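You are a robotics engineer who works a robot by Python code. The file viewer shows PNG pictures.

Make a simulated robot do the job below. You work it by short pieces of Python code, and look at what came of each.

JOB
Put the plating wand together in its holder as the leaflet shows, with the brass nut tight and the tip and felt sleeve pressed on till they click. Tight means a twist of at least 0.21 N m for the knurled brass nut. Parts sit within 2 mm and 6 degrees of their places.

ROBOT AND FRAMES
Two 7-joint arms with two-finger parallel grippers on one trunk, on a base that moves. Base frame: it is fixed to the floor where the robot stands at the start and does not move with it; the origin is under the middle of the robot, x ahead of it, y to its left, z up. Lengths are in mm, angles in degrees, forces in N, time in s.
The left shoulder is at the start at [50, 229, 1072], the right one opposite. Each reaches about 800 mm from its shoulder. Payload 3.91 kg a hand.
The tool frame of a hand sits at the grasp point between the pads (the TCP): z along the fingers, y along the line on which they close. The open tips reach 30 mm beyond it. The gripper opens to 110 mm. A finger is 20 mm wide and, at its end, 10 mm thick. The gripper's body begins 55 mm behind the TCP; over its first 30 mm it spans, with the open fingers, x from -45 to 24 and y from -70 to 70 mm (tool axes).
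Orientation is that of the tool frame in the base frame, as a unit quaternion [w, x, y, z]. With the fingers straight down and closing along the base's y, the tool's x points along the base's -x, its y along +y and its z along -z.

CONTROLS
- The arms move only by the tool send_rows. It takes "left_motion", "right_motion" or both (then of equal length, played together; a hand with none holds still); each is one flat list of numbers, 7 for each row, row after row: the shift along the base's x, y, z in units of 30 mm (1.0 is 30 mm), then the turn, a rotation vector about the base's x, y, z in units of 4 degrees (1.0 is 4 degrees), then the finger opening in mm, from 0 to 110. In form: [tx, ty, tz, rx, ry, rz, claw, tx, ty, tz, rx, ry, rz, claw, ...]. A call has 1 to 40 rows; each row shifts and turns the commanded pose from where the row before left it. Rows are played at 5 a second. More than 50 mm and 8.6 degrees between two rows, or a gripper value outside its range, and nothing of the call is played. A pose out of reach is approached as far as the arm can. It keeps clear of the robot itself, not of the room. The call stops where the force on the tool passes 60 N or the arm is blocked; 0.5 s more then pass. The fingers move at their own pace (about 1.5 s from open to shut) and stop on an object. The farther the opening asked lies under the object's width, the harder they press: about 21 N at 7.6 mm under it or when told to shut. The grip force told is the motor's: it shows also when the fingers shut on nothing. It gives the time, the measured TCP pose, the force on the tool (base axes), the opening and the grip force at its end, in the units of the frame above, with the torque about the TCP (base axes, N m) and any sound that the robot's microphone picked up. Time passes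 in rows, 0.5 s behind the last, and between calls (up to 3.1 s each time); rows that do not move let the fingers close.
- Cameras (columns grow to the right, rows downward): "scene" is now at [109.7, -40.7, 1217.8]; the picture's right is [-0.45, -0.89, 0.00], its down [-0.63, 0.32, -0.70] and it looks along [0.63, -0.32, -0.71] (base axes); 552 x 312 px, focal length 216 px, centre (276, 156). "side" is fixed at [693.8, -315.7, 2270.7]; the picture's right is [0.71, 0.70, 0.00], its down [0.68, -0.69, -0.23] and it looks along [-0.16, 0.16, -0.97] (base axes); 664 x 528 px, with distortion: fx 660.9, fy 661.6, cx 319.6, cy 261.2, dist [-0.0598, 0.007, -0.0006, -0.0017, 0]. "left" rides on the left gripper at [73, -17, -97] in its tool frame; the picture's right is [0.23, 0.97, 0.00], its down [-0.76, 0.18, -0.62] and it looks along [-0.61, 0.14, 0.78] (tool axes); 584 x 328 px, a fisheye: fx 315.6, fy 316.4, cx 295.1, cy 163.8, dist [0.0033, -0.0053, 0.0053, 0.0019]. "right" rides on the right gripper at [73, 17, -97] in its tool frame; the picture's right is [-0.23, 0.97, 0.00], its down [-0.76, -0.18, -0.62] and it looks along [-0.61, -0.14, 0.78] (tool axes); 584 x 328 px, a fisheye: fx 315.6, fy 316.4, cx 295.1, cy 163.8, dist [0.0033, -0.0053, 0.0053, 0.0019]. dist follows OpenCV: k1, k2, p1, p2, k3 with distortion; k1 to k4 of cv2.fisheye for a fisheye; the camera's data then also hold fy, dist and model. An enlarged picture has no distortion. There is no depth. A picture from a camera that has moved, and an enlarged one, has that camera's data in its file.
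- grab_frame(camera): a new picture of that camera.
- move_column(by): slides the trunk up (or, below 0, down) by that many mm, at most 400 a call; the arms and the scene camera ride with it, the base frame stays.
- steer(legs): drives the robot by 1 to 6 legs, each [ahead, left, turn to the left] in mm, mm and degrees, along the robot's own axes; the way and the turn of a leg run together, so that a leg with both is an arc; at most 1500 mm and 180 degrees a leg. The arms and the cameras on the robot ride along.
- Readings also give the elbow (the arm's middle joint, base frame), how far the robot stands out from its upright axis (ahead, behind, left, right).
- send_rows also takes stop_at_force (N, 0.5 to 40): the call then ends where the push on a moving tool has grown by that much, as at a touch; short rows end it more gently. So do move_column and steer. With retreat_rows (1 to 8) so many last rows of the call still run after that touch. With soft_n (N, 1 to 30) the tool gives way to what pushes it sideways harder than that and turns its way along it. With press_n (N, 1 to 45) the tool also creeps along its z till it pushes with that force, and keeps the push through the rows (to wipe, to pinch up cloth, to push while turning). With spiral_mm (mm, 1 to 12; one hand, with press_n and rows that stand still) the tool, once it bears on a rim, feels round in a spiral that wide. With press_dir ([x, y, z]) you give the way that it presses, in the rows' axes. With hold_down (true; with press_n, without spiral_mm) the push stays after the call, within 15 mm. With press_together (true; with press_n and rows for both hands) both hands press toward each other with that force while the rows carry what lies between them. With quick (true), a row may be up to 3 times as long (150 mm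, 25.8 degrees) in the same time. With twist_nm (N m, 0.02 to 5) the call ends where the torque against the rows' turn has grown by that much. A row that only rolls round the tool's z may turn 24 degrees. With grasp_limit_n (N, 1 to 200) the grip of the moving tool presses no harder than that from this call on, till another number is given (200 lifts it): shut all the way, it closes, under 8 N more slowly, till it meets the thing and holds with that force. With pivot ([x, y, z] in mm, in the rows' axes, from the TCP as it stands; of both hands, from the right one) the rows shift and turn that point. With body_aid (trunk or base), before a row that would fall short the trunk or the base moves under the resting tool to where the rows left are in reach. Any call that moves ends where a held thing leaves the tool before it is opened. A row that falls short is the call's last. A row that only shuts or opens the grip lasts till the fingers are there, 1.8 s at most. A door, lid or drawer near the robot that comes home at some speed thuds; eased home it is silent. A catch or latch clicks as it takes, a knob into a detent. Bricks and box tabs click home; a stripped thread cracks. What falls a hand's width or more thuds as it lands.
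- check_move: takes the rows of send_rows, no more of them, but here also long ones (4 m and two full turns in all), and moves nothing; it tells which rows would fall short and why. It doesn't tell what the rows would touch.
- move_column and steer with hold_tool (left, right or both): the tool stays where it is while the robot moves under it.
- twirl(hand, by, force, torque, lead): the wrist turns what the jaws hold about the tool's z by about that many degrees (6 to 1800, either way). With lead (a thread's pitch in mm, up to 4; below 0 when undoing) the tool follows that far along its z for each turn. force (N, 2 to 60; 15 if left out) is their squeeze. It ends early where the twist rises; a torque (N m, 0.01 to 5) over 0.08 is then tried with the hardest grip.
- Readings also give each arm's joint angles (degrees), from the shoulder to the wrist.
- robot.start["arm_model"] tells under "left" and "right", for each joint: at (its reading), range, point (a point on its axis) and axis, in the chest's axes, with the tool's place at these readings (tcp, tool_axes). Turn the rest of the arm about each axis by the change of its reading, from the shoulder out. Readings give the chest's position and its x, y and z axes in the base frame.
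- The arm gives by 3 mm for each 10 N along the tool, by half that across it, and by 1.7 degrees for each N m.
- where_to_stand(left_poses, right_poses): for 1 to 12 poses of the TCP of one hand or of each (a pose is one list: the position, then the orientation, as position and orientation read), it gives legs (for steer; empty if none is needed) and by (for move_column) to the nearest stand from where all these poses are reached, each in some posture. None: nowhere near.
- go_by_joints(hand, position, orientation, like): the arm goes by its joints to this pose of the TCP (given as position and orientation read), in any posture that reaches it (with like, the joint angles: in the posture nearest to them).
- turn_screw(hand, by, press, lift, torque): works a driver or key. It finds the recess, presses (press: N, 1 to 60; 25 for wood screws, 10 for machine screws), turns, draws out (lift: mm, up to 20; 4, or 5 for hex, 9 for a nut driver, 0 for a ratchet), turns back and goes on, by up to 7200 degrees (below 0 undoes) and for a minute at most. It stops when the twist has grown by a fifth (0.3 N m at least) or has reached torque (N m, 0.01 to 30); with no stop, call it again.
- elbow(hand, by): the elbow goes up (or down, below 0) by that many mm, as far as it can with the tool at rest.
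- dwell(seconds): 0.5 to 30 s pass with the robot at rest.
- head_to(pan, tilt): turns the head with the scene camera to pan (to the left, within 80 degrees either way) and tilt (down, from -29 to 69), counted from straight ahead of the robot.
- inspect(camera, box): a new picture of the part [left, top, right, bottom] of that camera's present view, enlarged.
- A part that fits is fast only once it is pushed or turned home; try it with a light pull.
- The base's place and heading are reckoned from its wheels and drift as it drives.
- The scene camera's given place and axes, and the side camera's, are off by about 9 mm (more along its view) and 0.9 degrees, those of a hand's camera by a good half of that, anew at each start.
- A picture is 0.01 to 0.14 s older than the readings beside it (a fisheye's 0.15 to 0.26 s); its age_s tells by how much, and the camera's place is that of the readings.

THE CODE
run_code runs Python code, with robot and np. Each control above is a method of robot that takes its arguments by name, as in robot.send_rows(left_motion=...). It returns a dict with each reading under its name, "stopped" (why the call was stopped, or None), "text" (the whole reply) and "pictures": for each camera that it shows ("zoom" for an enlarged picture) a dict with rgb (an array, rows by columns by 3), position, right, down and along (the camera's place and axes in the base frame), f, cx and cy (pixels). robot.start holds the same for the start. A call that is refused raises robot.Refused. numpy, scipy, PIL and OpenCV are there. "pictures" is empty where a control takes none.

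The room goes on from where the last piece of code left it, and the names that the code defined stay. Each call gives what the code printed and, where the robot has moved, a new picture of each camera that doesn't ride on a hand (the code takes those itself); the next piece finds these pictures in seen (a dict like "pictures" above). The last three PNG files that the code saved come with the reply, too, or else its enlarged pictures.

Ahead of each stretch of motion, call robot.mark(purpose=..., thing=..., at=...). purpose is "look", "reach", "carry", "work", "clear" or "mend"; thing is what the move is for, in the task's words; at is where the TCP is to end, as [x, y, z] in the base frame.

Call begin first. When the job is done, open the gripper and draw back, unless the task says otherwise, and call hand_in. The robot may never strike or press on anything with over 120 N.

Request:
begin()

```text
The code runs in /workdir/runs/start0.
clock: 0.0
left_position: [349.9, -44.3, 1107.1]
left_orientation: [0.0, 0.001, 1.0, 0.0]
left_force: [-0.1, -0.4, -0.2]
left_wrist_torque: [-0.01, -0.01, 0.0]
left_gripper_width: 109.9
left_grasp_force: 0.1
left_joint angles: [109.3, 4.2, -69.2, 88.8, -69.8, 111.4, -88.0]
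left_elbow: [340.0, 231.7, 1182.7]
right_position: [354.3, -369.3, 1115.2]
right_orientation: [0.0, 0.001, 1.0, 0.0]
right_force: [0.1, 0.2, -0.3]
right_wrist_torque: [-0.01, 0.0, -0.01]
right_gripper_width: 109.9
right_grasp_force: 0.0
right_joint angles: [-5.5, 122.3, 27.3, 103.8, -53.4, 99.5, -153.5]
right_elbow: [85.9, -485.2, 1243.5]
trunk travel left (down, up): [-292.0, 211.0]
robot x, y, heading: [-1.9, -1.6, -0.4]
stands out: [409.0, 295.0, 295.0, 559.0]
chest position: [-0.4, 0.2, 1072.6]
chest axes: [[1.0, 0.0, 0.0], [0.0, 1.0, 0.0], [0.0, 0.0, 1.0]]
head pan, tilt: [-26.9, 45.3]
at 0 s; pictures: scene, side
```

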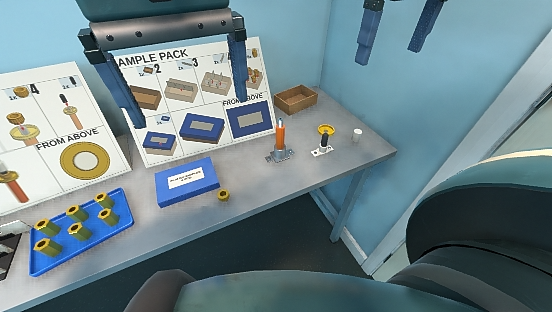

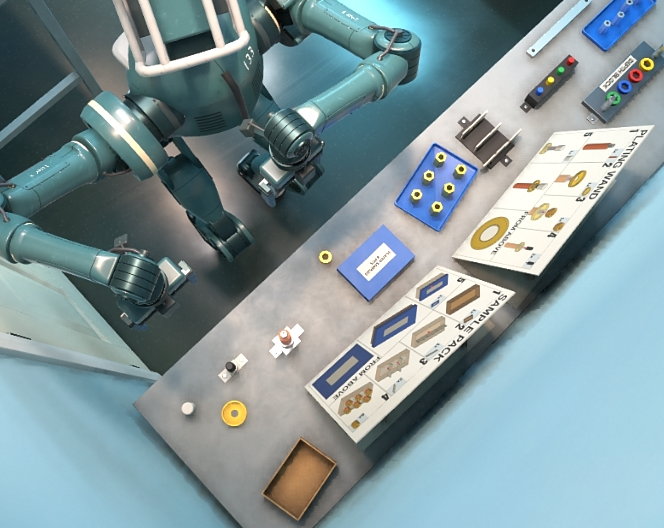

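```python
from PIL import Image
import cv2, json
print(robot.start.keys())
for k,v in robot.start['pictures'].items():
    print(k,{a:(b if a!='rgb' else b.shape) for a,b in v.items()})
def save(p,name,scale=1):
    im=Image.fromarray(np.asarray(p['rgb'] if isinstance(p,dict) else p).astype(np.uint8))
    if scale!=1: im=im.resize((int(im.width*scale),int(im.height*scale)),Image.LANCZOS)
    im.save(name)
z=robot.inspect(camera='side',box=[440,110,640,290])
print(z['text']); p=z['pictures']['zoom']; print({a:(b if a!='rgb' else b.shape) for a,b in p.items()})
save(np.rot90(p['rgb'],2),'a.png')
z2=robot.inspect(camera='side',box=[160,300,320,440]); save(z2['pictures']['zoom'],'b.png')
z3=robot.inspect(camera='scene',box=[250,100,380,180]); save(z3['pictures']['zoom'],'c.png')
print(robot.start['arm_model'])
```

```text
dict_keys(['stopped', 'text', 'clock', 'left_position', 'left_orientation', 'left_force', 'left_wrist_torque', 'left_gripper_width', 'left_grasp_force', 'left_joint angles', 'left_elbow', 'right_position', 'right_orientation', 'right_force', 'right_wrist_torque', 'right_gripper_width', 'right_grasp_force', 'right_joint angles', 'right_elbow', 'trunk travel left (down, up)', 'robot x, y, heading', 'stands out', 'chest position', 'chest axes', 'head pan, tilt', 'pictures', 'arm_model'])
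scene {'position': array([ 109.7,  -40.7, 1217.8]), 'right': array([-0.452, -0.892,  0.   ]), 'down': array([-0.6345,  0.3215, -0.7029]), 'along': array([ 0.627 , -0.3177, -0.7113]), 'f': 216.2, 'cx': 276.0, 'cy': 156.0, 'age_s': 0.024, 'rgb': (312, 552, 3)}
right {'position': array([ 282.3, -351.7, 1211.5]), 'right': array([0.2279, 0.9736, 0.0012]), 'down': array([ 0.7616, -0.179 ,  0.6229]), 'along': array([ 0.6067, -0.141 , -0.7823]), 'f': 315.6, 'cx': 295.1, 'cy': 163.8, 'fy': 316.4, 'dist': array([ 0.0033, -0.0053,  0.0053,  0.0019]), 'model': 'fisheye', 'age_s': 0.182, 'rgb': (328, 584, 3)}
left {'position': array([ 276.8,  -60.1, 1204.1]), 'right': array([-2.267e-01,  9.740e-01, -8.000e-04]), 'down': array([0.7618, 0.1779, 0.6229]), 'along': array([ 0.6069,  0.1406, -0.7823]), 'f': 315.6, 'cx': 295.1, 'cy': 163.8, 'fy': 316.4, 'dist': array([ 0.0033, -0.0053,  0.0053,  0.0019]), 'model': 'fisheye', 'age_s': 0.179, 'rgb': (328, 584, 3)}
side {'position': array([ 693.8, -315.7, 2270.7]), 'right': array([0.7103, 0.7039, 0.    ]), 'down': array([ 0.6849, -0.6912, -0.2308]), 'along': array([-0.1625,  0.1639, -0.973 ]), 'f': 660.9, 'cx': 319.6, 'cy': 261.2, 'fy': 661.6, 'dist': array([-0.0598,  0.007 , -0.0006, -0.0017,  0.    ]), 'model': 'radial', 'age_s': 0.029, 'rgb': (528, 664, 3)}
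2.86 times; it has an f, cx and cy of its own
{'position': array([ 693.8, -315.7, 2270.7]), 'right': array([0.7103, 0.7039, 0.    ]), 'down': array([ 0.6849, -0.6912, -0.2308]), 'along': array([-0.1625,  0.1639, -0.973 ]), 'f': 1889.4, 'cx': -307.9, 'cy': 439.6, 'age_s': 0.029, 'rgb': (524, 664, 3)}
{'left': {'at': [109.33, 4.18, -69.2, 88.78, -69.77, 111.38, -87.96], 'range': [[-66.0, 170.0], [-23.0, 147.0], [-147.0, 147.0], [2.0, 144.0], [-164.0, 164.0], [-115.0, 115.0], [-172.0, 172.0]], 'point': [[50.0, 164.6, 0.0], [50.0, 229.0, 0.0], [137.5, 235.8, 30.7], [340.7, 232.9, 109.5], [356.4, 145.5, 150.9], [349.6, -44.4, 225.3], [349.6, -44.4, 170.3]], 'axis': [[0.0, -1.0, 0.0], [-0.3309, 0.0, 0.9436], [-0.9411, -0.0729, -0.3301], [0.3338, -0.3541, -0.8736], [0.0331, 0.9306, -0.3646], [0.9994, -0.0354, 0.0003], [-0.0003, 0.0001, 1.0]], 'slides': [False, False, False, False, False, False, False], 'tcp': [349.7, -44.4, 35.3], 'tool_axes': [[-1.0, -0.0002, -0.0003], [-0.0002, 1.0, -0.0001], [0.0003, -0.0001, -1.0]]}, 'right': {'at': [-5.54, 122.33, 27.29, 103.78, -53.39, 99.48, -153.49], 'range': [[-66.0, 170.0], [-23.0, 147.0], [-147.0, 147.0], [2.0, 144.0], [-164.0, 164.0], [-115.0, 115.0], [-172.0, 172.0]], 'point': [[50.0, -164.6, 0.0], [50.0, -229.0, 0.0], [54.8, -307.6, 49.5], [84.4, -486.1, 171.0], [174.6, -459.1, 198.5], [354.8, -369.5, 232.1], [354.8, -369.5, 177.1]], 'axis': [[0.0, -1.0, 0.0], [-0.9953, 0.0, 0.0965], [0.0516, -0.845, 0.5322], [-0.3839, 0.4752, 0.7917], [0.8831, 0.4395, 0.1644], [-0.4455, 0.8953, -0.0001], [-0.0002, -0.0002, -1.0]], 'slides': [False, False, False, False, False, False, False], 'tcp': [354.7, -369.5, 42.1], 'tool_axes': [[-1.0, 0.0009, 0.0002], [0.0009, 1.0, -0.0002], [-0.0002, -0.0002, -1.0]]}}
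at 0 s; pictures: a.png, b.png, c.png
```

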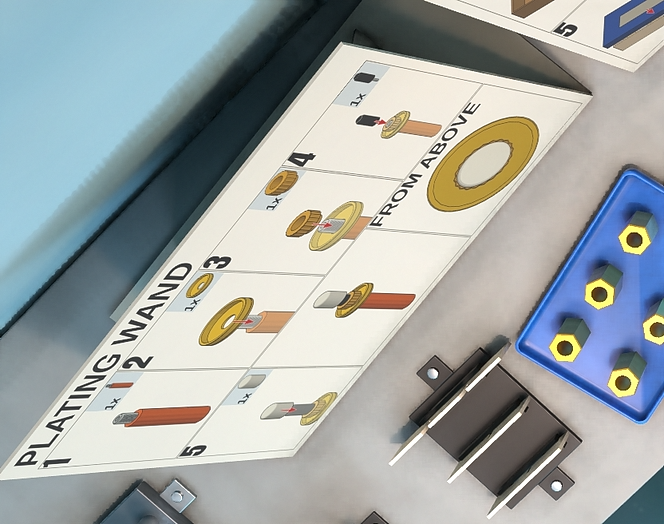

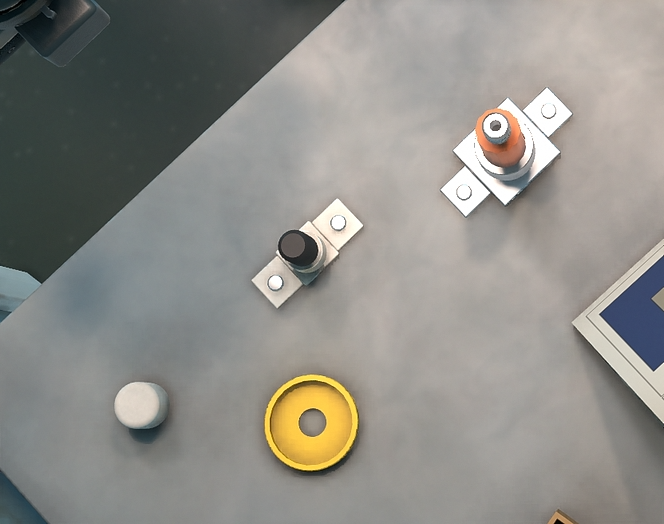

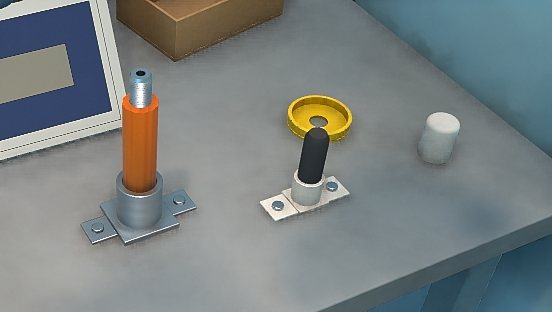

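```python
def zoom(cam,box): return robot.inspect(camera=cam,box=[int(b) for b in box])['pictures']['zoom']
def ray(p,u,v):
    fx=p['f']; fy=p.get('fy',fx)
    K=np.array([[fx,0,p['cx']],[0,fy,p['cy']],[0,0,1.]])
    pt=np.array([[[u,v]]],float)
    m=p.get('model')
    if m=='fisheye': x,y=cv2.fisheye.undistortPoints(pt,K,np.array(p['dist'],float))[0,0]
    elif m=='radial': x,y=cv2.undistortPoints(pt,K,np.array(p['dist'],float))[0,0]
    else: x,y=(u-p['cx'])/fx,(v-p['cy'])/fy
    d=np.array(p['along'])+x*np.array(p['right'])+y*np.array(p['down'])
    return np.array(p['position'],float),d/np.linalg.norm(d)
def proj(p,P):
    P=np.atleast_2d(np.array(P,float))-np.array(p['position'])
    c=np.stack([P@np.array(p['right']),P@np.array(p['down']),P@np.array(p['along'])],1)
    fx=p['f']; fy=p.get('fy',fx)
    K=np.array([[fx,0,p['cx']],[0,fy,p['cy']],[0,0,1.]])
    m=p.get('model')
    if m=='fisheye': r=cv2.fisheye.projectPoints(c[:,None,:],np.zeros(3),np.zeros(3),K,np.array(p['dist'],float))[0][:,0]
    elif m=='radial': r=cv2.projectPoints(c,np.zeros(3),np.zeros(3),K,np.array(p['dist'],float))[0][:,0]
    else: r=np.stack([c[:,0]/c[:,2]*fx+p['cx'],c[:,1]/c[:,2]*fy+p['cy']],1)
    return r if len(r)>1 else r[0]
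def tri(*obs):
    A=np.zeros((3,3));b=np.zeros(3);rs=[]
    for p,u,v in obs:
        o,d=ray(p,u,v);M=np.eye(3)-np.outer(d,d);A+=M;b+=M@o;rs.append((o,M))
    X=np.linalg.solve(A,b)
    return X.round(1),[round(float(np.linalg.norm(M@(X-o))),1) for o,M in rs]
def onz(p,u,v,z):
    o,d=ray(p,u,v);return (o+d*(z-o[2])/d[2]).round(1)
S0=robot.start['pictures']
# mosaic of leaflet
pa=z['pictures']['zoom']
cor=[(663-0,523-479),(663-343,523-43),(663-592,523-96),(663-293,523-456)]  # TL, TR, BR, BL
def ncoord(p,u,v): return [(u-p['cx'])/p['f'],(v-p['cy'])/p['f']]
src=np.float32([ncoord(pa,*c) for c in cor]); W,Hh=1600,1130
Hm=cv2.getPerspectiveTransform(np.float32([[0,0],[W,0],[W,Hh],[0,Hh]]),src)
out=np.zeros((Hh,W,3),np.uint8)
for x in (445,510,570):
  for y in (115,165,215):
    p=zoom('side',[x,y,min(x+90,664),y+72])
    K=np.array([[p['f'],0,p['cx']],[0,p['f'],p['cy']],[0,0,1]])
    w=cv2.warpPerspective(p['rgb'],K@Hm,(W,Hh),flags=cv2.INTER_CUBIC|cv2.WARP_INVERSE_MAP)
    m=cv2.warpPerspective(np.ones(p['rgb'].shape[:2],np.uint8),K@Hm,(W,Hh),flags=cv2.INTER_NEAREST|cv2.WARP_INVERSE_MAP)
    m=cv2.erode(m,np.ones((9,9),np.uint8))
    out[m>0]=w[m>0]
save(out,'a.png')
save(S0['left'],'b.png',2); save(S0['right'],'c.png',2)
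```

```text
at 0 s; pictures: a.png, b.png, c.png
```

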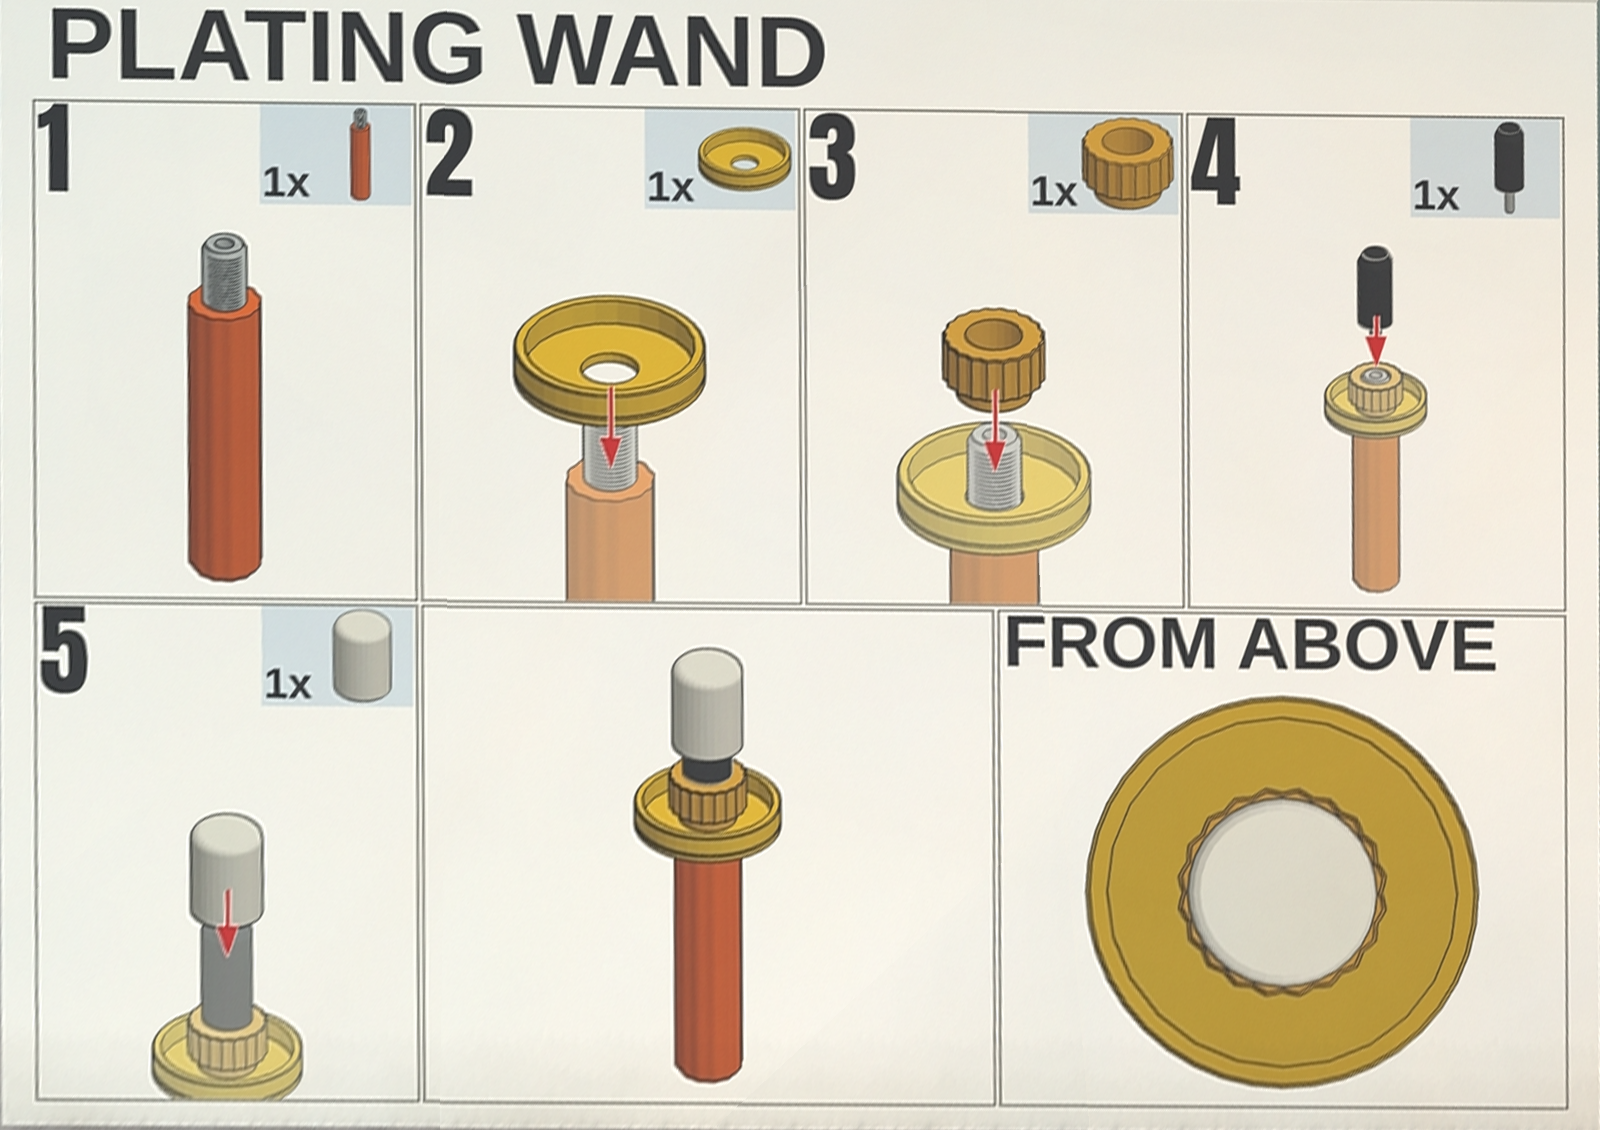

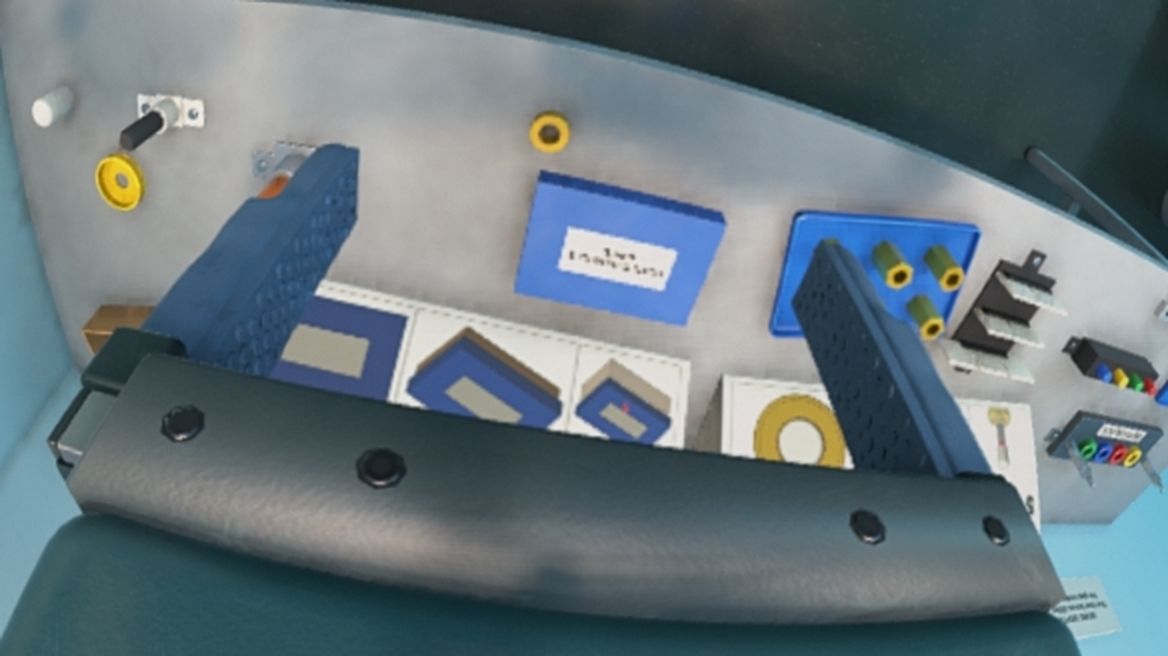

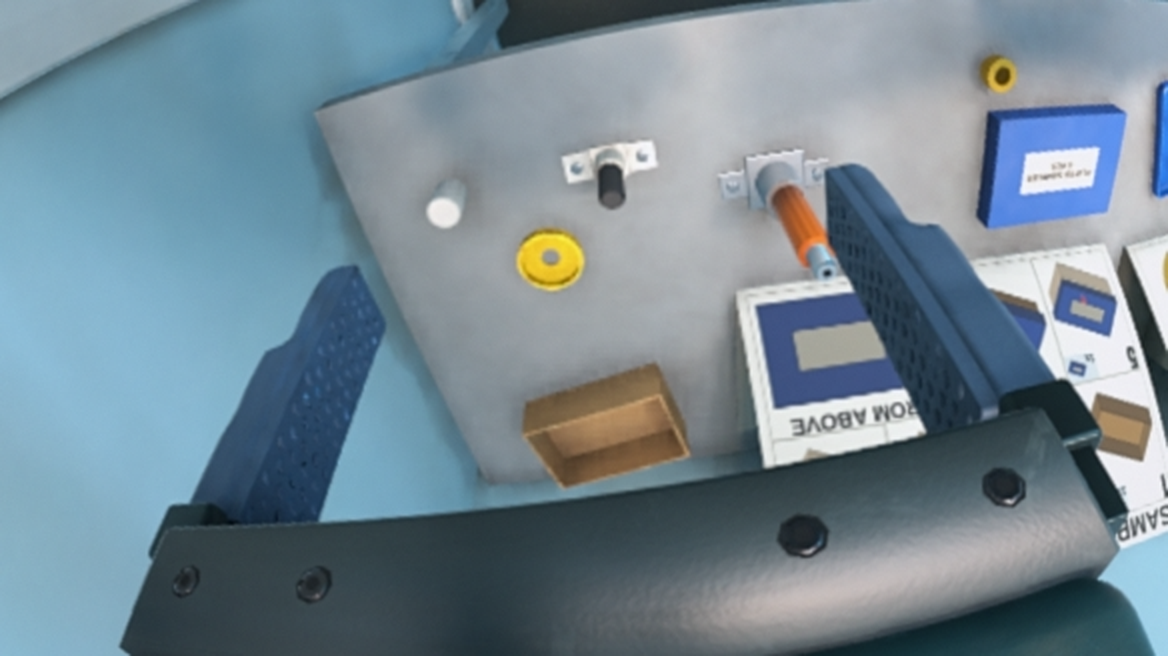

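```python
sc,sd,L0,R0=S0['scene'],S0['side'],S0['left'],S0['right']
pb=z2['pictures']['zoom'];pc=z3['pictures']['zoom']
print('stud top',tri((pb,496,125),(pc,140.5,73),(R0,825/2,271/2)))
print('bolt1',tri((pb,548,110),(pc,98,226),(R0,817/2,172/2)))
print('bolt2',tri((pb,463,191),(pc,179,198),(R0,732/2,186/2)))
print('tip top',tri((pb,293,245),(pc,317,132),(R0,612/2,199/2),(L0,127/2,140/2)))
print('guard hole',tri((pb,312,422),(pc,319,121),(R0,551/2,257/2),(L0,122/2,180/2)))
print('sleeve top',tri((pb,137,405),(pc,443,120),(R0,443/2,212/2),(L0,43/2,112/2)))
print('nut',tri((sd,324.5,256.5),(sc,223.5,193),(R0,1002/2,75/2),(L0,550/2,133/2)))
def zat(cam,P,w,base=None):
    p=base or robot.grab_frame(camera=cam)['pictures'][cam]
    u,v=proj(p,P);h_,w_=p['rgb'].shape[:2];h=w*h_/w_
    l=min(max(u-w/2,0),w_-w);t=min(max(v-h/2,0),h_-h)
    return zoom(cam,[round(l),round(t),round(l+w),round(t+h)])
def grid(ps,n=2):
    ims=[p['rgb'] if isinstance(p,dict) else p for p in ps]
    h=max(i.shape[0] for i in ims);w=max(i.shape[1] for i in ims)
    o=np.zeros((h*((len(ims)+n-1)//n),w*n,3),np.uint8)
    for k,i in enumerate(ims): o[k//n*h:k//n*h+i.shape[0],k%n*w:k%n*w+i.shape[1]]=i
    print('cell',w,h)
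    return o
N=tri((sd,324.5,256.5),(sc,223.5,193),(R0,1002/2,75/2),(L0,550/2,133/2))[0]
zn=[zat(c,N,w,S0[c]) for c,w in (('scene',50),('side',50),('left',60),('right',60))]
save(grid(zn),'a.png')
```

```text
stud top (array([ 518. , -252.9,  890.6]), [6.5, 6.4, 2.4])
bolt1 (array([ 517.3, -217.7,  760.9]), [7.2, 6.7, 0.9])
bolt2 (array([ 516. , -288.7,  761.2]), [6.3, 5.5, 1.8])
tip top (array([ 476.5, -379.7,  821.4]), [3.4, 5.1, 2.6, 3.3])
guard hole (array([ 551.3, -447.2,  755.5]), [3.6, 6.9, 2.5, 4.1])
sleeve top (array([ 474. , -509.9,  787.1]), [2.8, 4.6, 2.6, 4.2])
nut (array([443.8, -55.4, 777.8]), [7.1, 9.9, 2.4, 4.3])
cell 664 584
at 0 s; pictures: a.png
```

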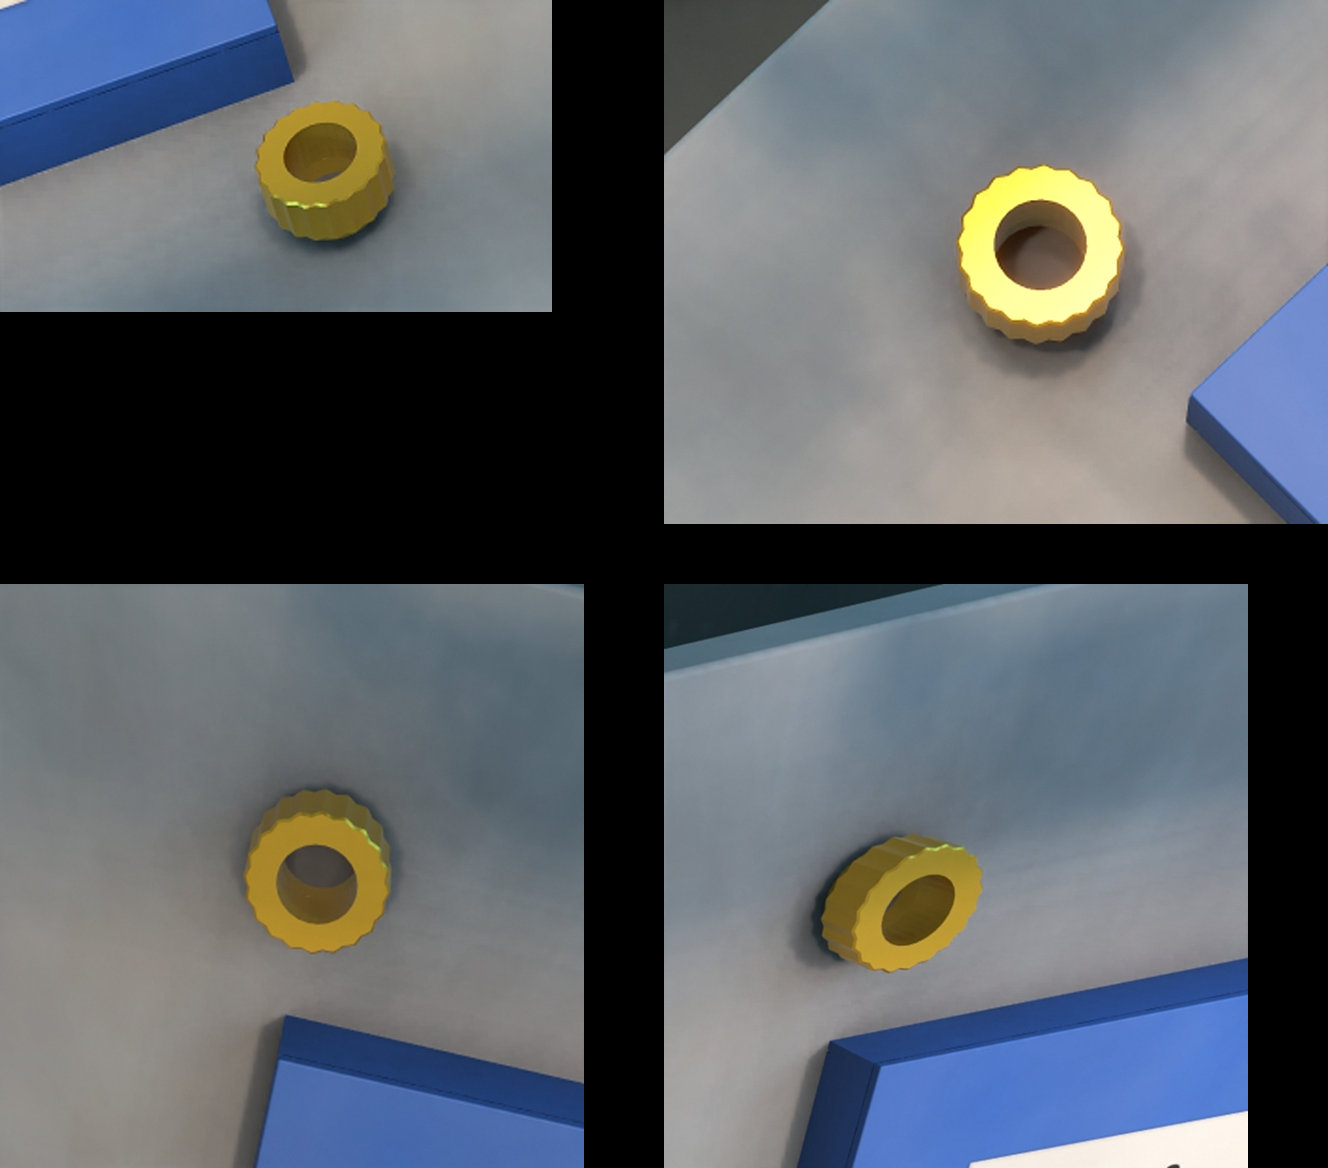

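```python
zs=[zat(c,[518,-253,850],w,S0[c]) for c,w in (('scene',110),('side',50),('right',90))]
zs.append(zat('scene',[518,-253,880],45,sc))
save(grid(zs),'a.png')
zg=[zat(c,[515,-415,775],w,S0[c]) for c,w in (('scene',70),('side',100),('left',80),('right',90))]
save(grid(zg),'b.png')
zv=[zat(c,[474,-510,775],w,S0[c]) for c,w in (('scene',50),('side',50),('left',50),('right',50))]
save(grid(zv),'c.png')
```

```text
cell 664 584
cell 664 584
cell 664 584
at 0 s; pictures: a.png, b.png, c.png
```

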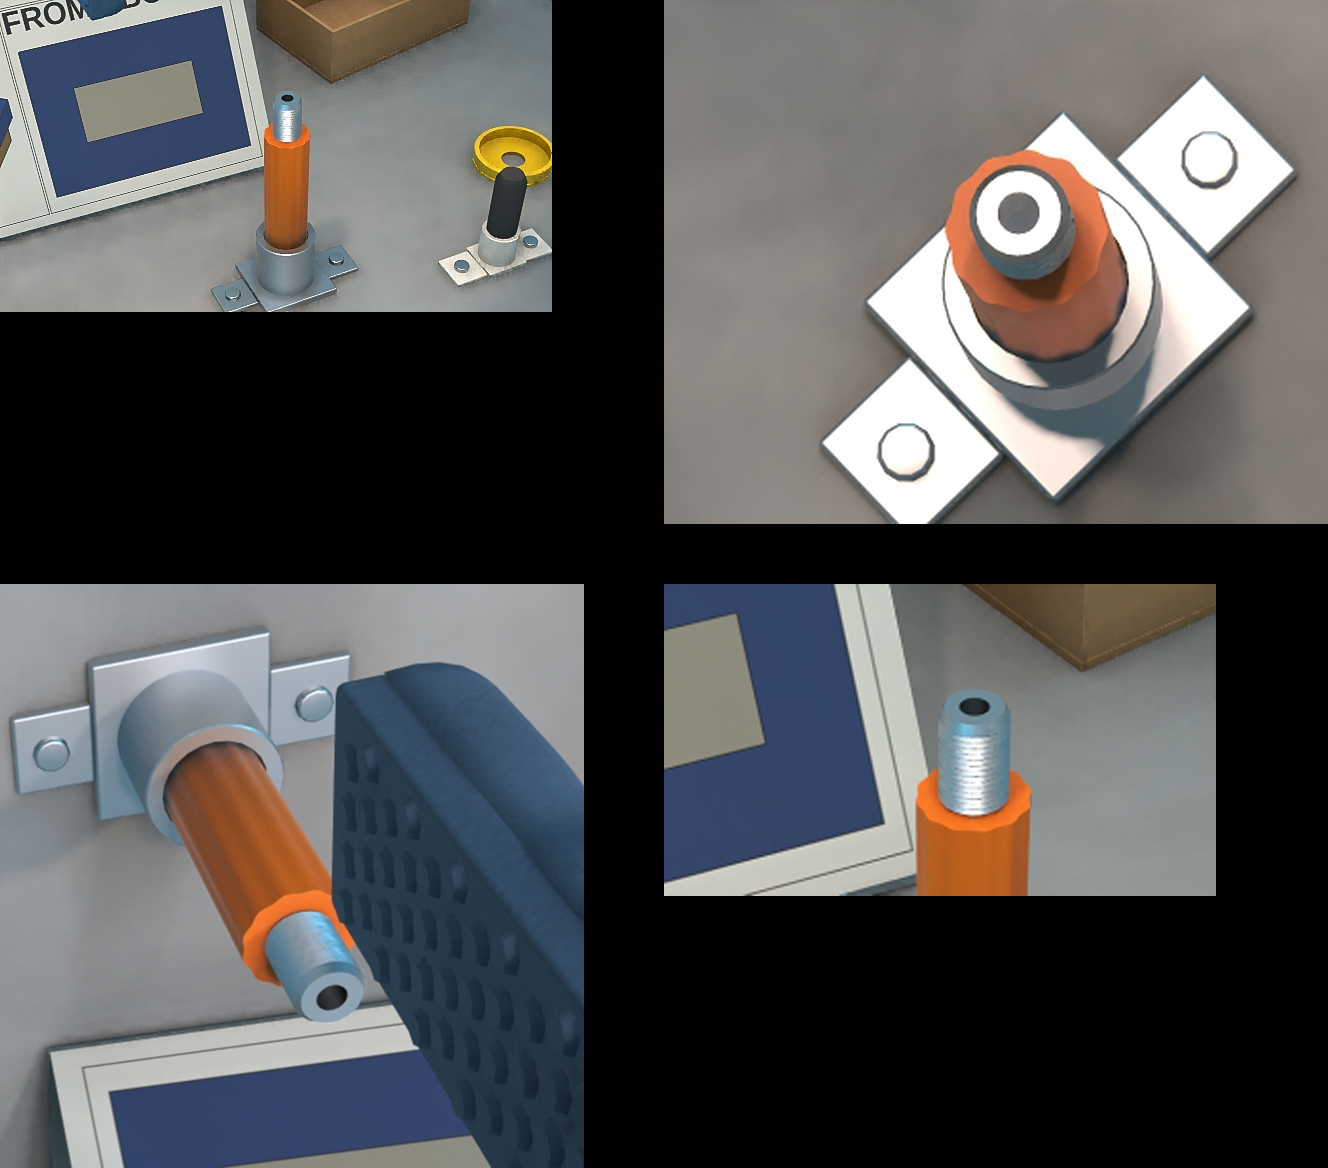

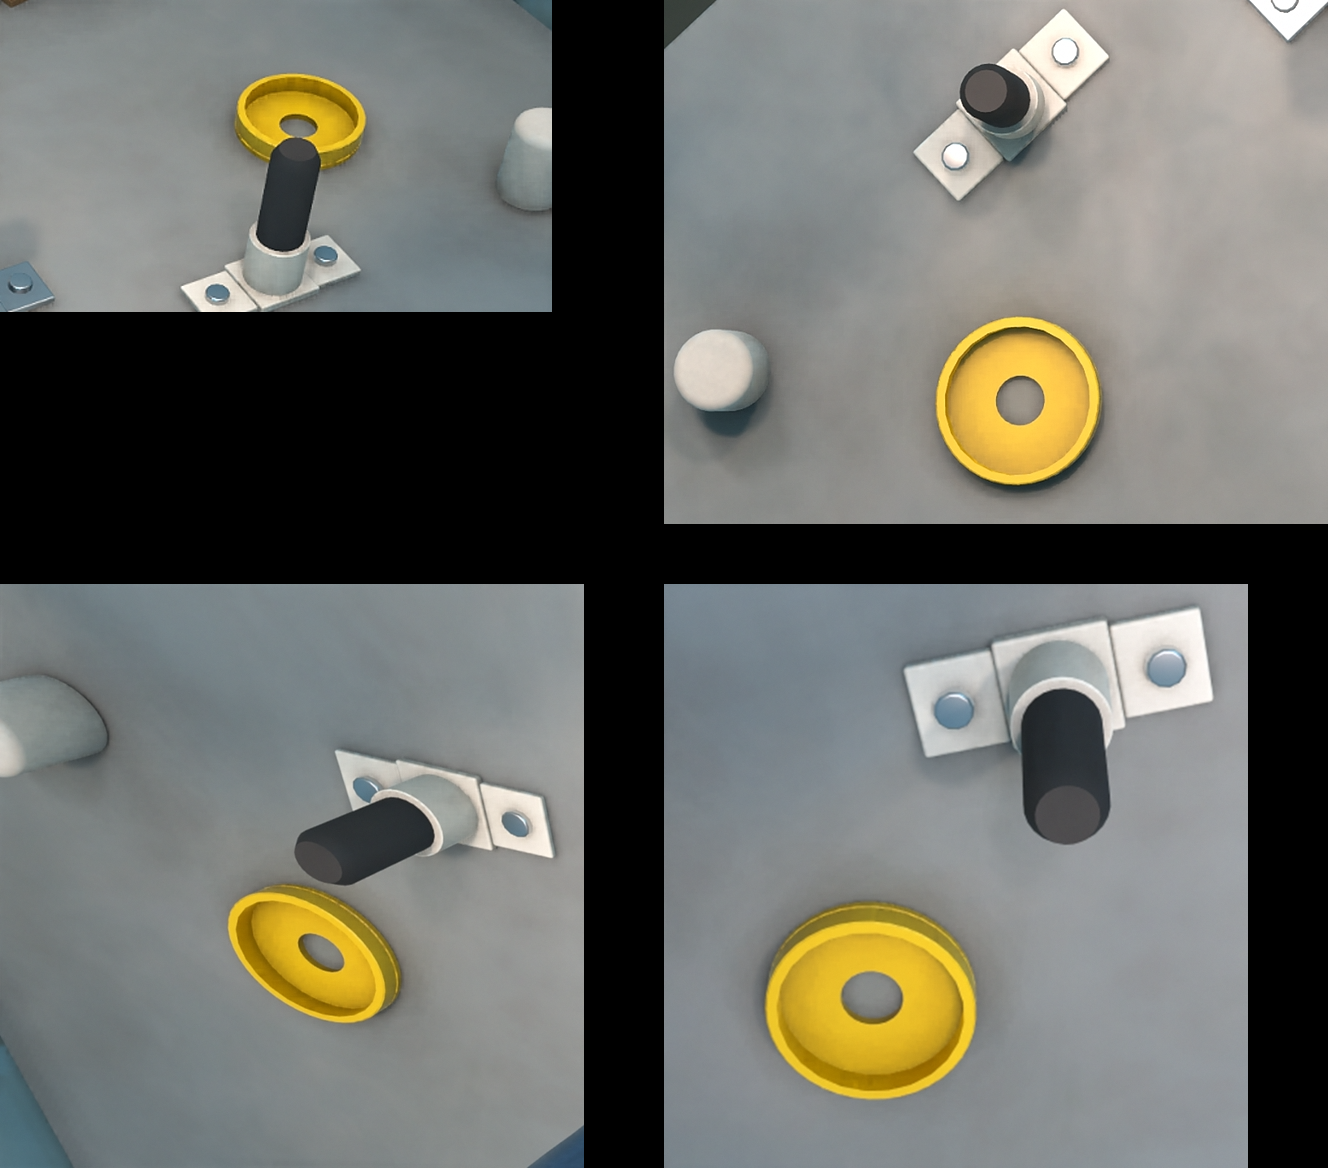

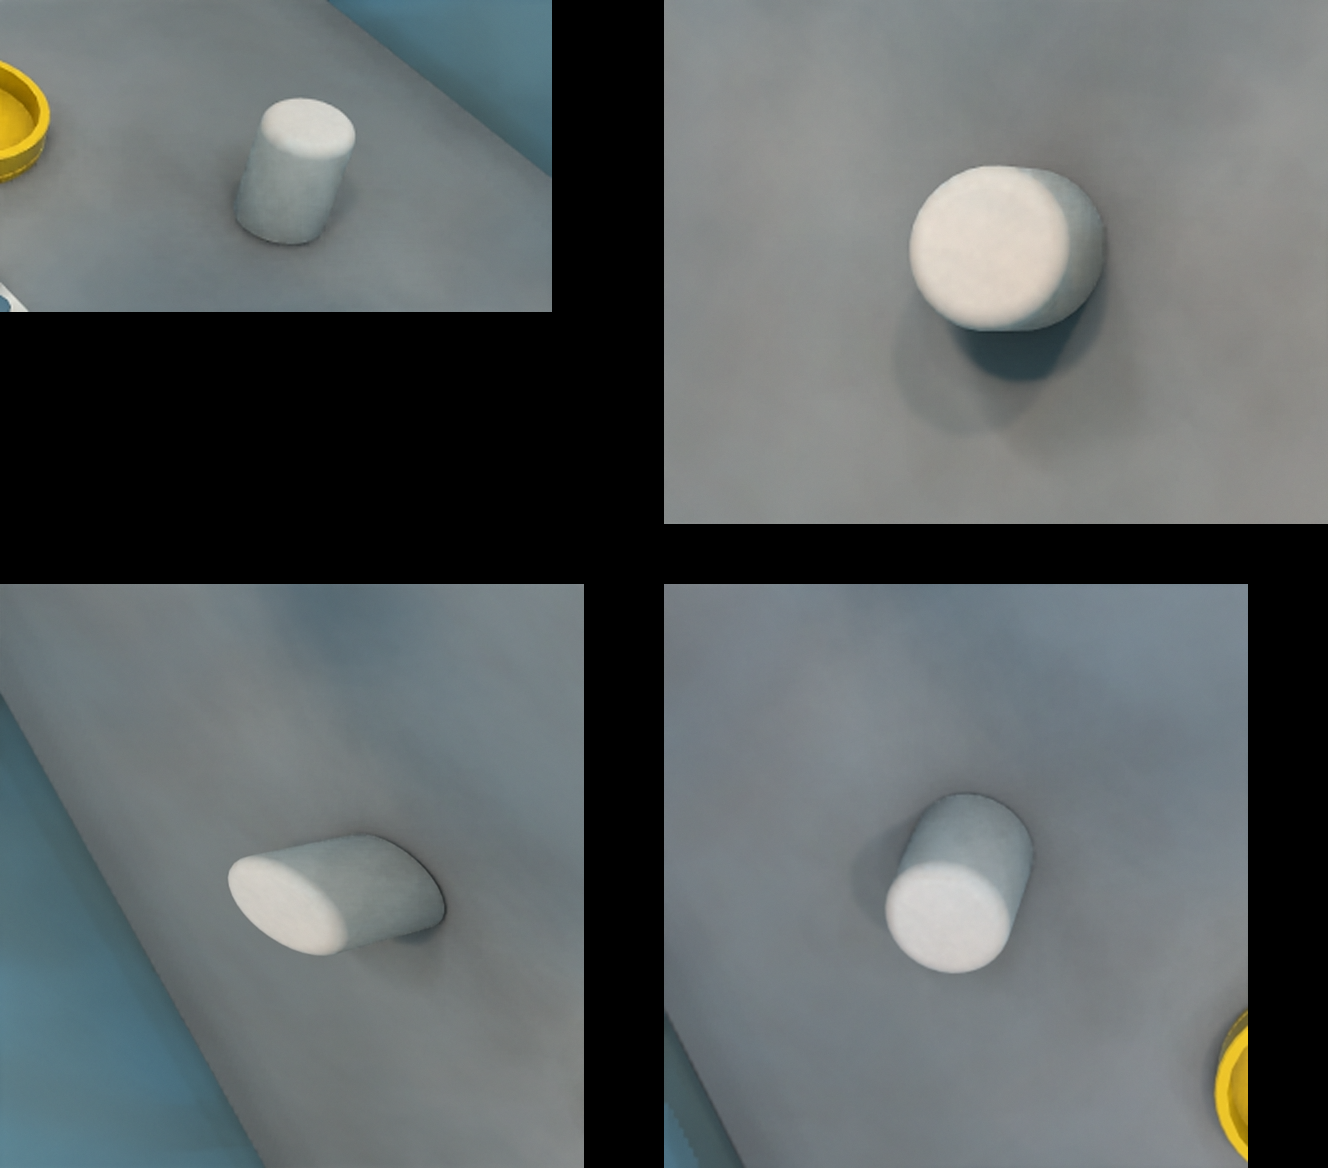

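```python
from scipy.spatial.transform import Rotation as Rot
from scipy.optimize import least_squares
OBS=[]
def lite(p): return {k:v for k,v in p.items() if k!='rgb'}
def add(name,cam,p,u,v,s=1.0): OBS.append((name,cam,lite(p),u,v,s))
W_,H_=664,584
add('nut','scene',zn[0],320.5,152.5);add('nut','side',zn[1],1040.5-W_,244.5);add('nut','left',zn[2],317,884-H_);add('nut','right',zn[3],918-W_,910-H_)
add('stud','scene',zs[3],974.5-W_,707-H_);add('stud','side',zs[1],1018.5-W_,212.5);add('stud','right',zs[2],332,997-H_)
add('b1','scene',zs[0],232.5,293);add('b1','side',zs[1],1209-W_,158);add('b1','right',zs[2],315.5,705-H_)
add('b2','scene',zs[0],336.5,259);add('b2','side',zs[1],906-W_,450.5);add('b2','right',zs[2],52,755-H_)
add('b3','scene',zg[0],217.5,292.5);add('b3','side',zg[1],1065-W_,50.5);add('b3','left',zg[2],514.5,824.5-H_);add('b3','right',zg[3],1167-W_,668.5-H_)
add('b4','scene',zg[0],326,254.5);add('b4','side',zg[1],955-W_,156);add('b4','left',zg[2],365,790-H_);add('b4','right',zg[3],954-W_,711.5-H_)
add('tip','scene',zg[0],296.5,149.5);add('tip','side',zg[1],986-W_,90.5);add('tip','left',zg[2],318.5,862-H_);add('tip','right',zg[3],1067-W_,814-H_)
add('grim','scene',zg[0],301.5,113);add('grim','side',zg[1],1018-W_,400.5);add('grim','left',zg[2],310.5,956-H_);add('grim','right',zg[3],871-W_,1010-H_)
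add('ghole','scene',zg[0],298.5,126);add('ghole','side',zg[1],1020-W_,400.5);add('ghole','left',zg[2],321,952.5-H_);add('ghole','right',zg[3],872-W_,997.5-H_)
add('slv','scene',zv[0],308,125,2);add('slv','side',zv[1],988-W_,247.5,2);add('slv','left',zv[2],285,906-H_,2);add('slv','right',zv[3],947-W_,920-H_,2)
CAMS=['scene','side','left','right']
def camR(p): 
    M=np.stack([p['right'],p['down'],p['along']],1);U,_,V=np.linalg.svd(M);return U@V
def corr(p,e):
    R=camR(p);R2=R@Rot.from_rotvec(np.radians(e[3:])).as_matrix();q=dict(p)
    q['position']=np.array(p['position'])+R@e[:3];q['right'],q['down'],q['along']=R2.T;return q
EXTRA=[]
def BA(verbose=True):
    global E,PT
    names=sorted({o[0] for o in OBS})
    x0=np.concatenate([np.zeros(24)]+[tri(*[(o[2],o[3],o[4]) for o in OBS if o[0]==n])[0] for n in names])
    loc=[camR(o[2]).T@ray(o[2],o[3],o[4])[1] for o in OBS];Rs=[camR(o[2]) for o in OBS]
    def res(x):
        E={c:x[6*i:6*i+6] for i,c in enumerate(CAMS)};P={n:x[24+3*i:27+3*i] for i,n in enumerate(names)}
        RE={c:Rot.from_rotvec(np.radians(E[c][3:])).as_matrix() for c in CAMS}
        r=[]
        for (n,c,p,u,v,s),d,R in zip(OBS,loc,Rs):
            X=RE[c].T@(R.T@(P[n]-p['position'])-E[c][:3]); r+=list((X-d*(X@d))/(0.3*s))
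        for c in CAMS:
            k=1 if c in('scene','side') else 0.55
            r+=list(E[c][:3]/(np.array([4.5,4.5,7])*k))+list(E[c][3:]/(0.52*k))
        r+=[(P['b1'][2]-P[b][2])/0.3 for b in('b2','b3','b4')]
        r+=list((P['stud'][:2]-(P['b1'][:2]+P['b2'][:2])/2)/0.7)+list((P['tip'][:2]-(P['b3'][:2]+P['b4'][:2])/2)/0.7)
        for f in EXTRA: r+=list(f(P,E))
        return np.array(r)
    s=least_squares(res,x0);x=s.x;sg=np.sqrt(np.diag(np.linalg.inv(s.jac.T@s.jac)))
    E={c:x[6*i:6*i+6] for i,c in enumerate(CAMS)};PT={n:x[24+3*i:27+3*i] for i,n in enumerate(names)}
    if verbose:
        print('cost',round(s.cost,1))
        for i,c in enumerate(CAMS): print(c,E[c].round(2),sg[6*i:6*i+6].round(2))
        for i,n in enumerate(names): print(n,PT[n].round(1),sg[24+3*i:27+3*i].round(1))
        rr=np.linalg.norm(s.fun[:3*len(OBS)].reshape(-1,3),axis=1)
        print('big',[(i,OBS[i][0],OBS[i][1],round(rr[i],1)) for i in range(len(OBS)) if rr[i]>2])
BA()
def C(p,cam): return corr(p,E[cam])
def mmpp(p,cam,P): q=C(p,cam);return (P-q['position'])@q['along']/q['f']
print('nut D',163*mmpp(zn[1],'side',PT['nut']),'bore',92*mmpp(zn[1],'side',PT['nut']))
print('stud D',103*mmpp(zs[1],'side',PT['stud']),'bore',42*mmpp(zs[1],'side',PT['stud']),'handle',163*mmpp(zs[1],'side',PT['stud']-[0,0,22]))
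print('guard D',164*mmpp(zg[1],'side',PT['grim']),'hole',49*mmpp(zg[1],'side',PT['ghole']))
print('tip D',87*mmpp(zg[3],'right',PT['tip']),'sleeve',164*mmpp(zv[1],'side',PT['slv']))
```

```text
cost 16.7
scene [ -2.85  -0.79 -12.8   -0.1   -0.59  -0.18] [2.24 2.49 2.57 0.23 0.19 0.15]
side [-1.68 -0.94  2.08 -0.31 -0.01 -0.18] [3.52 3.55 6.16 0.15 0.15 0.18]
left [-0.93  1.26  0.86 -0.04 -0.19  0.22] [1.91 1.86 2.58 0.2  0.2  0.16]
right [-0.52 -1.18  2.76 -0.02  0.05 -0.2 ] [1.91 1.82 2.57 0.18 0.17 0.15]
b1 [ 523.6 -216.5  753.6] [2.8 2.1 4.2]
b2 [ 522.2 -288.7  753.3] [2.8 2.1 4.2]
b3 [ 481.2 -356.1  753.7] [2.7 2.2 4.2]
b4 [ 480.3 -408.5  753.6] [2.7 2.4 4.2]
ghole [ 556.7 -449.9  750.7] [3.  2.6 4.3]
grim [ 556.4 -449.9  757.2] [3.  2.6 4.3]
nut [448.9 -52.4 768.8] [2.6 2.2 4.1]
slv [ 478.2 -513.4  783.3] [2.8 2.8 4.1]
stud [ 523.1 -252.6  887.9] [2.7 2.  3.3]
tip [ 480.9 -382.2  818. ] [2.6 2.2 3.7]
big []
nut D 29.013091122768596 bore 16.37548701407798
stud D 16.237354889389433 bore 6.621057333537439 handle 26.094441002060684
guard D 56.47373591440095 hole 16.94530149736494
tip D 18.76834456824042 sleeve 27.438894311359842
at 0 s; pictures: none, as the robot has not moved
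```

```python
def circ(c,r,n=72):
    t=np.linspace(0,2*np.pi,n,endpoint=False);return np.array(c,float)+np.stack([r*np.cos(t),r*np.sin(t),0*t],1)
def over(p,cam,cs,scale=1,n=48):
    im=np.ascontiguousarray(p['rgb']).copy()
    if scale!=1: im=cv2.resize(im,None,fx=scale,fy=scale,interpolation=cv2.INTER_CUBIC)
    q=C(p,cam)
    for c,r in cs:
        for u,v in proj(q,circ(c,r,n)):
            if abs(u)<5000 and abs(v)<5000: cv2.circle(im,(int(round(u*scale*16)),int(round(v*scale*16))),16,(255,0,255),-1,cv2.LINE_AA,4)
    return im
def zon(p,cam,u,v,xy,r):
    o,d=ray(C(p,cam),u,v);a=d[:2]@d[:2];w=o[:2]-np.array(xy[:2]);b=2*w@d[:2];c=w@w-r*r
    D=max(b*b-4*a*c,0);return [round(o[2]+d[2]*(-b+s*np.sqrt(D))/2/a,1) for s in(-1,1)]
print('shoulder',zon(zs[3],'scene',973-W_,831-H_,PT['stud'],13))
print('holder top',zon(zs[0],'scene',286,255,PT['stud'],18))
print('guard bottom',zon(zg[3],'right',873-W_,902-H_,PT['grim'],28.2))
print('sleeve bottom',zon(zv[0],'scene',280,242,PT['slv'],13.5))
print('knurl bottom',zon(zn[0],'scene',332,239,PT['nut'],14.4))
print('tip stand top',zon(zg[0],'scene',279,250,PT['tip'],9.4))
zw=zoom('scene',[280,100,552,312]);save(zw,'a.png',2)
zw2=zoom('side',[0,220,260,528]);save(zw2,'b.png',1.5)
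for uv in [(325,212),(369,276),(398,150),(320,88)]: print(uv,onz(C(sc,'scene'),*uv,0),onz(C(sc,'scene'),*uv,749))
Q0=[0,0,1,0]
r=robot.check_move(right_motion=[(556-354.3)/30,(-450+369.3)/30,(781-1115.2)/30,0,0,0,75]);print(r)
print(robot.where_to_stand(right_poses=[[556,-450,781]+Q0,[523,-253,960]+Q0,[449,-52,790]+Q0,[478,-513,790]+Q0,[481,-382,830]+Q0,[523,-253,1000]+Q0]))
```

```text
shoulder [np.float64(864.2), np.float64(843.6)]
holder top [np.float64(788.4), np.float64(753.7)]
guard bottom [np.float64(748.8), np.float64(650.3)]
sleeve bottom [np.float64(749.6), np.float64(728.5)]
knurl bottom [np.float64(755.0), np.float64(715.1)]
tip stand top [np.float64(774.9), np.float64(758.1)]
(325, 212) [ 603.7 -621.7    0. ] [ 298.5 -263.3  749. ]
(369, 276) [ 199.2 -608.4    0. ] [ 140.8 -258.1  749. ]
(398, 150) [  805.2 -1485.3     0. ] [ 377.  -599.9  749. ]
(320, 88) [ 1947.8 -1505.7     0. ] [ 822.4 -607.9  749. ]
{'stopped': None, 'text': 'right hand would fall short: row 1 (row 1: joint 1, 7 at its end (1 is at the shoulder); short by 58.0 mm and 0.0 degrees; another posture of the arm reaches the last pose; with body_aid the robot looks for a place from which the rows are in reach)', 'right hand would fall short': 'row 1 (row 1: joint 1, 7 at its end (1 is at the shoulder); short by 58.0 mm and 0.0 degrees; another posture of the arm reaches the last pose; with body_aid the robot looks for a place from which the rows are in reach)', 'pictures': {}}
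{'stopped': None, 'text': 'legs: [[75.0, 0.0, 0.0]]\nby: 0.0', 'legs': [[75.0, 0.0, 0.0]], 'by': 0.0, 'pictures': {}}
at 0 s; pictures: scene, side, a.png, b.png
```

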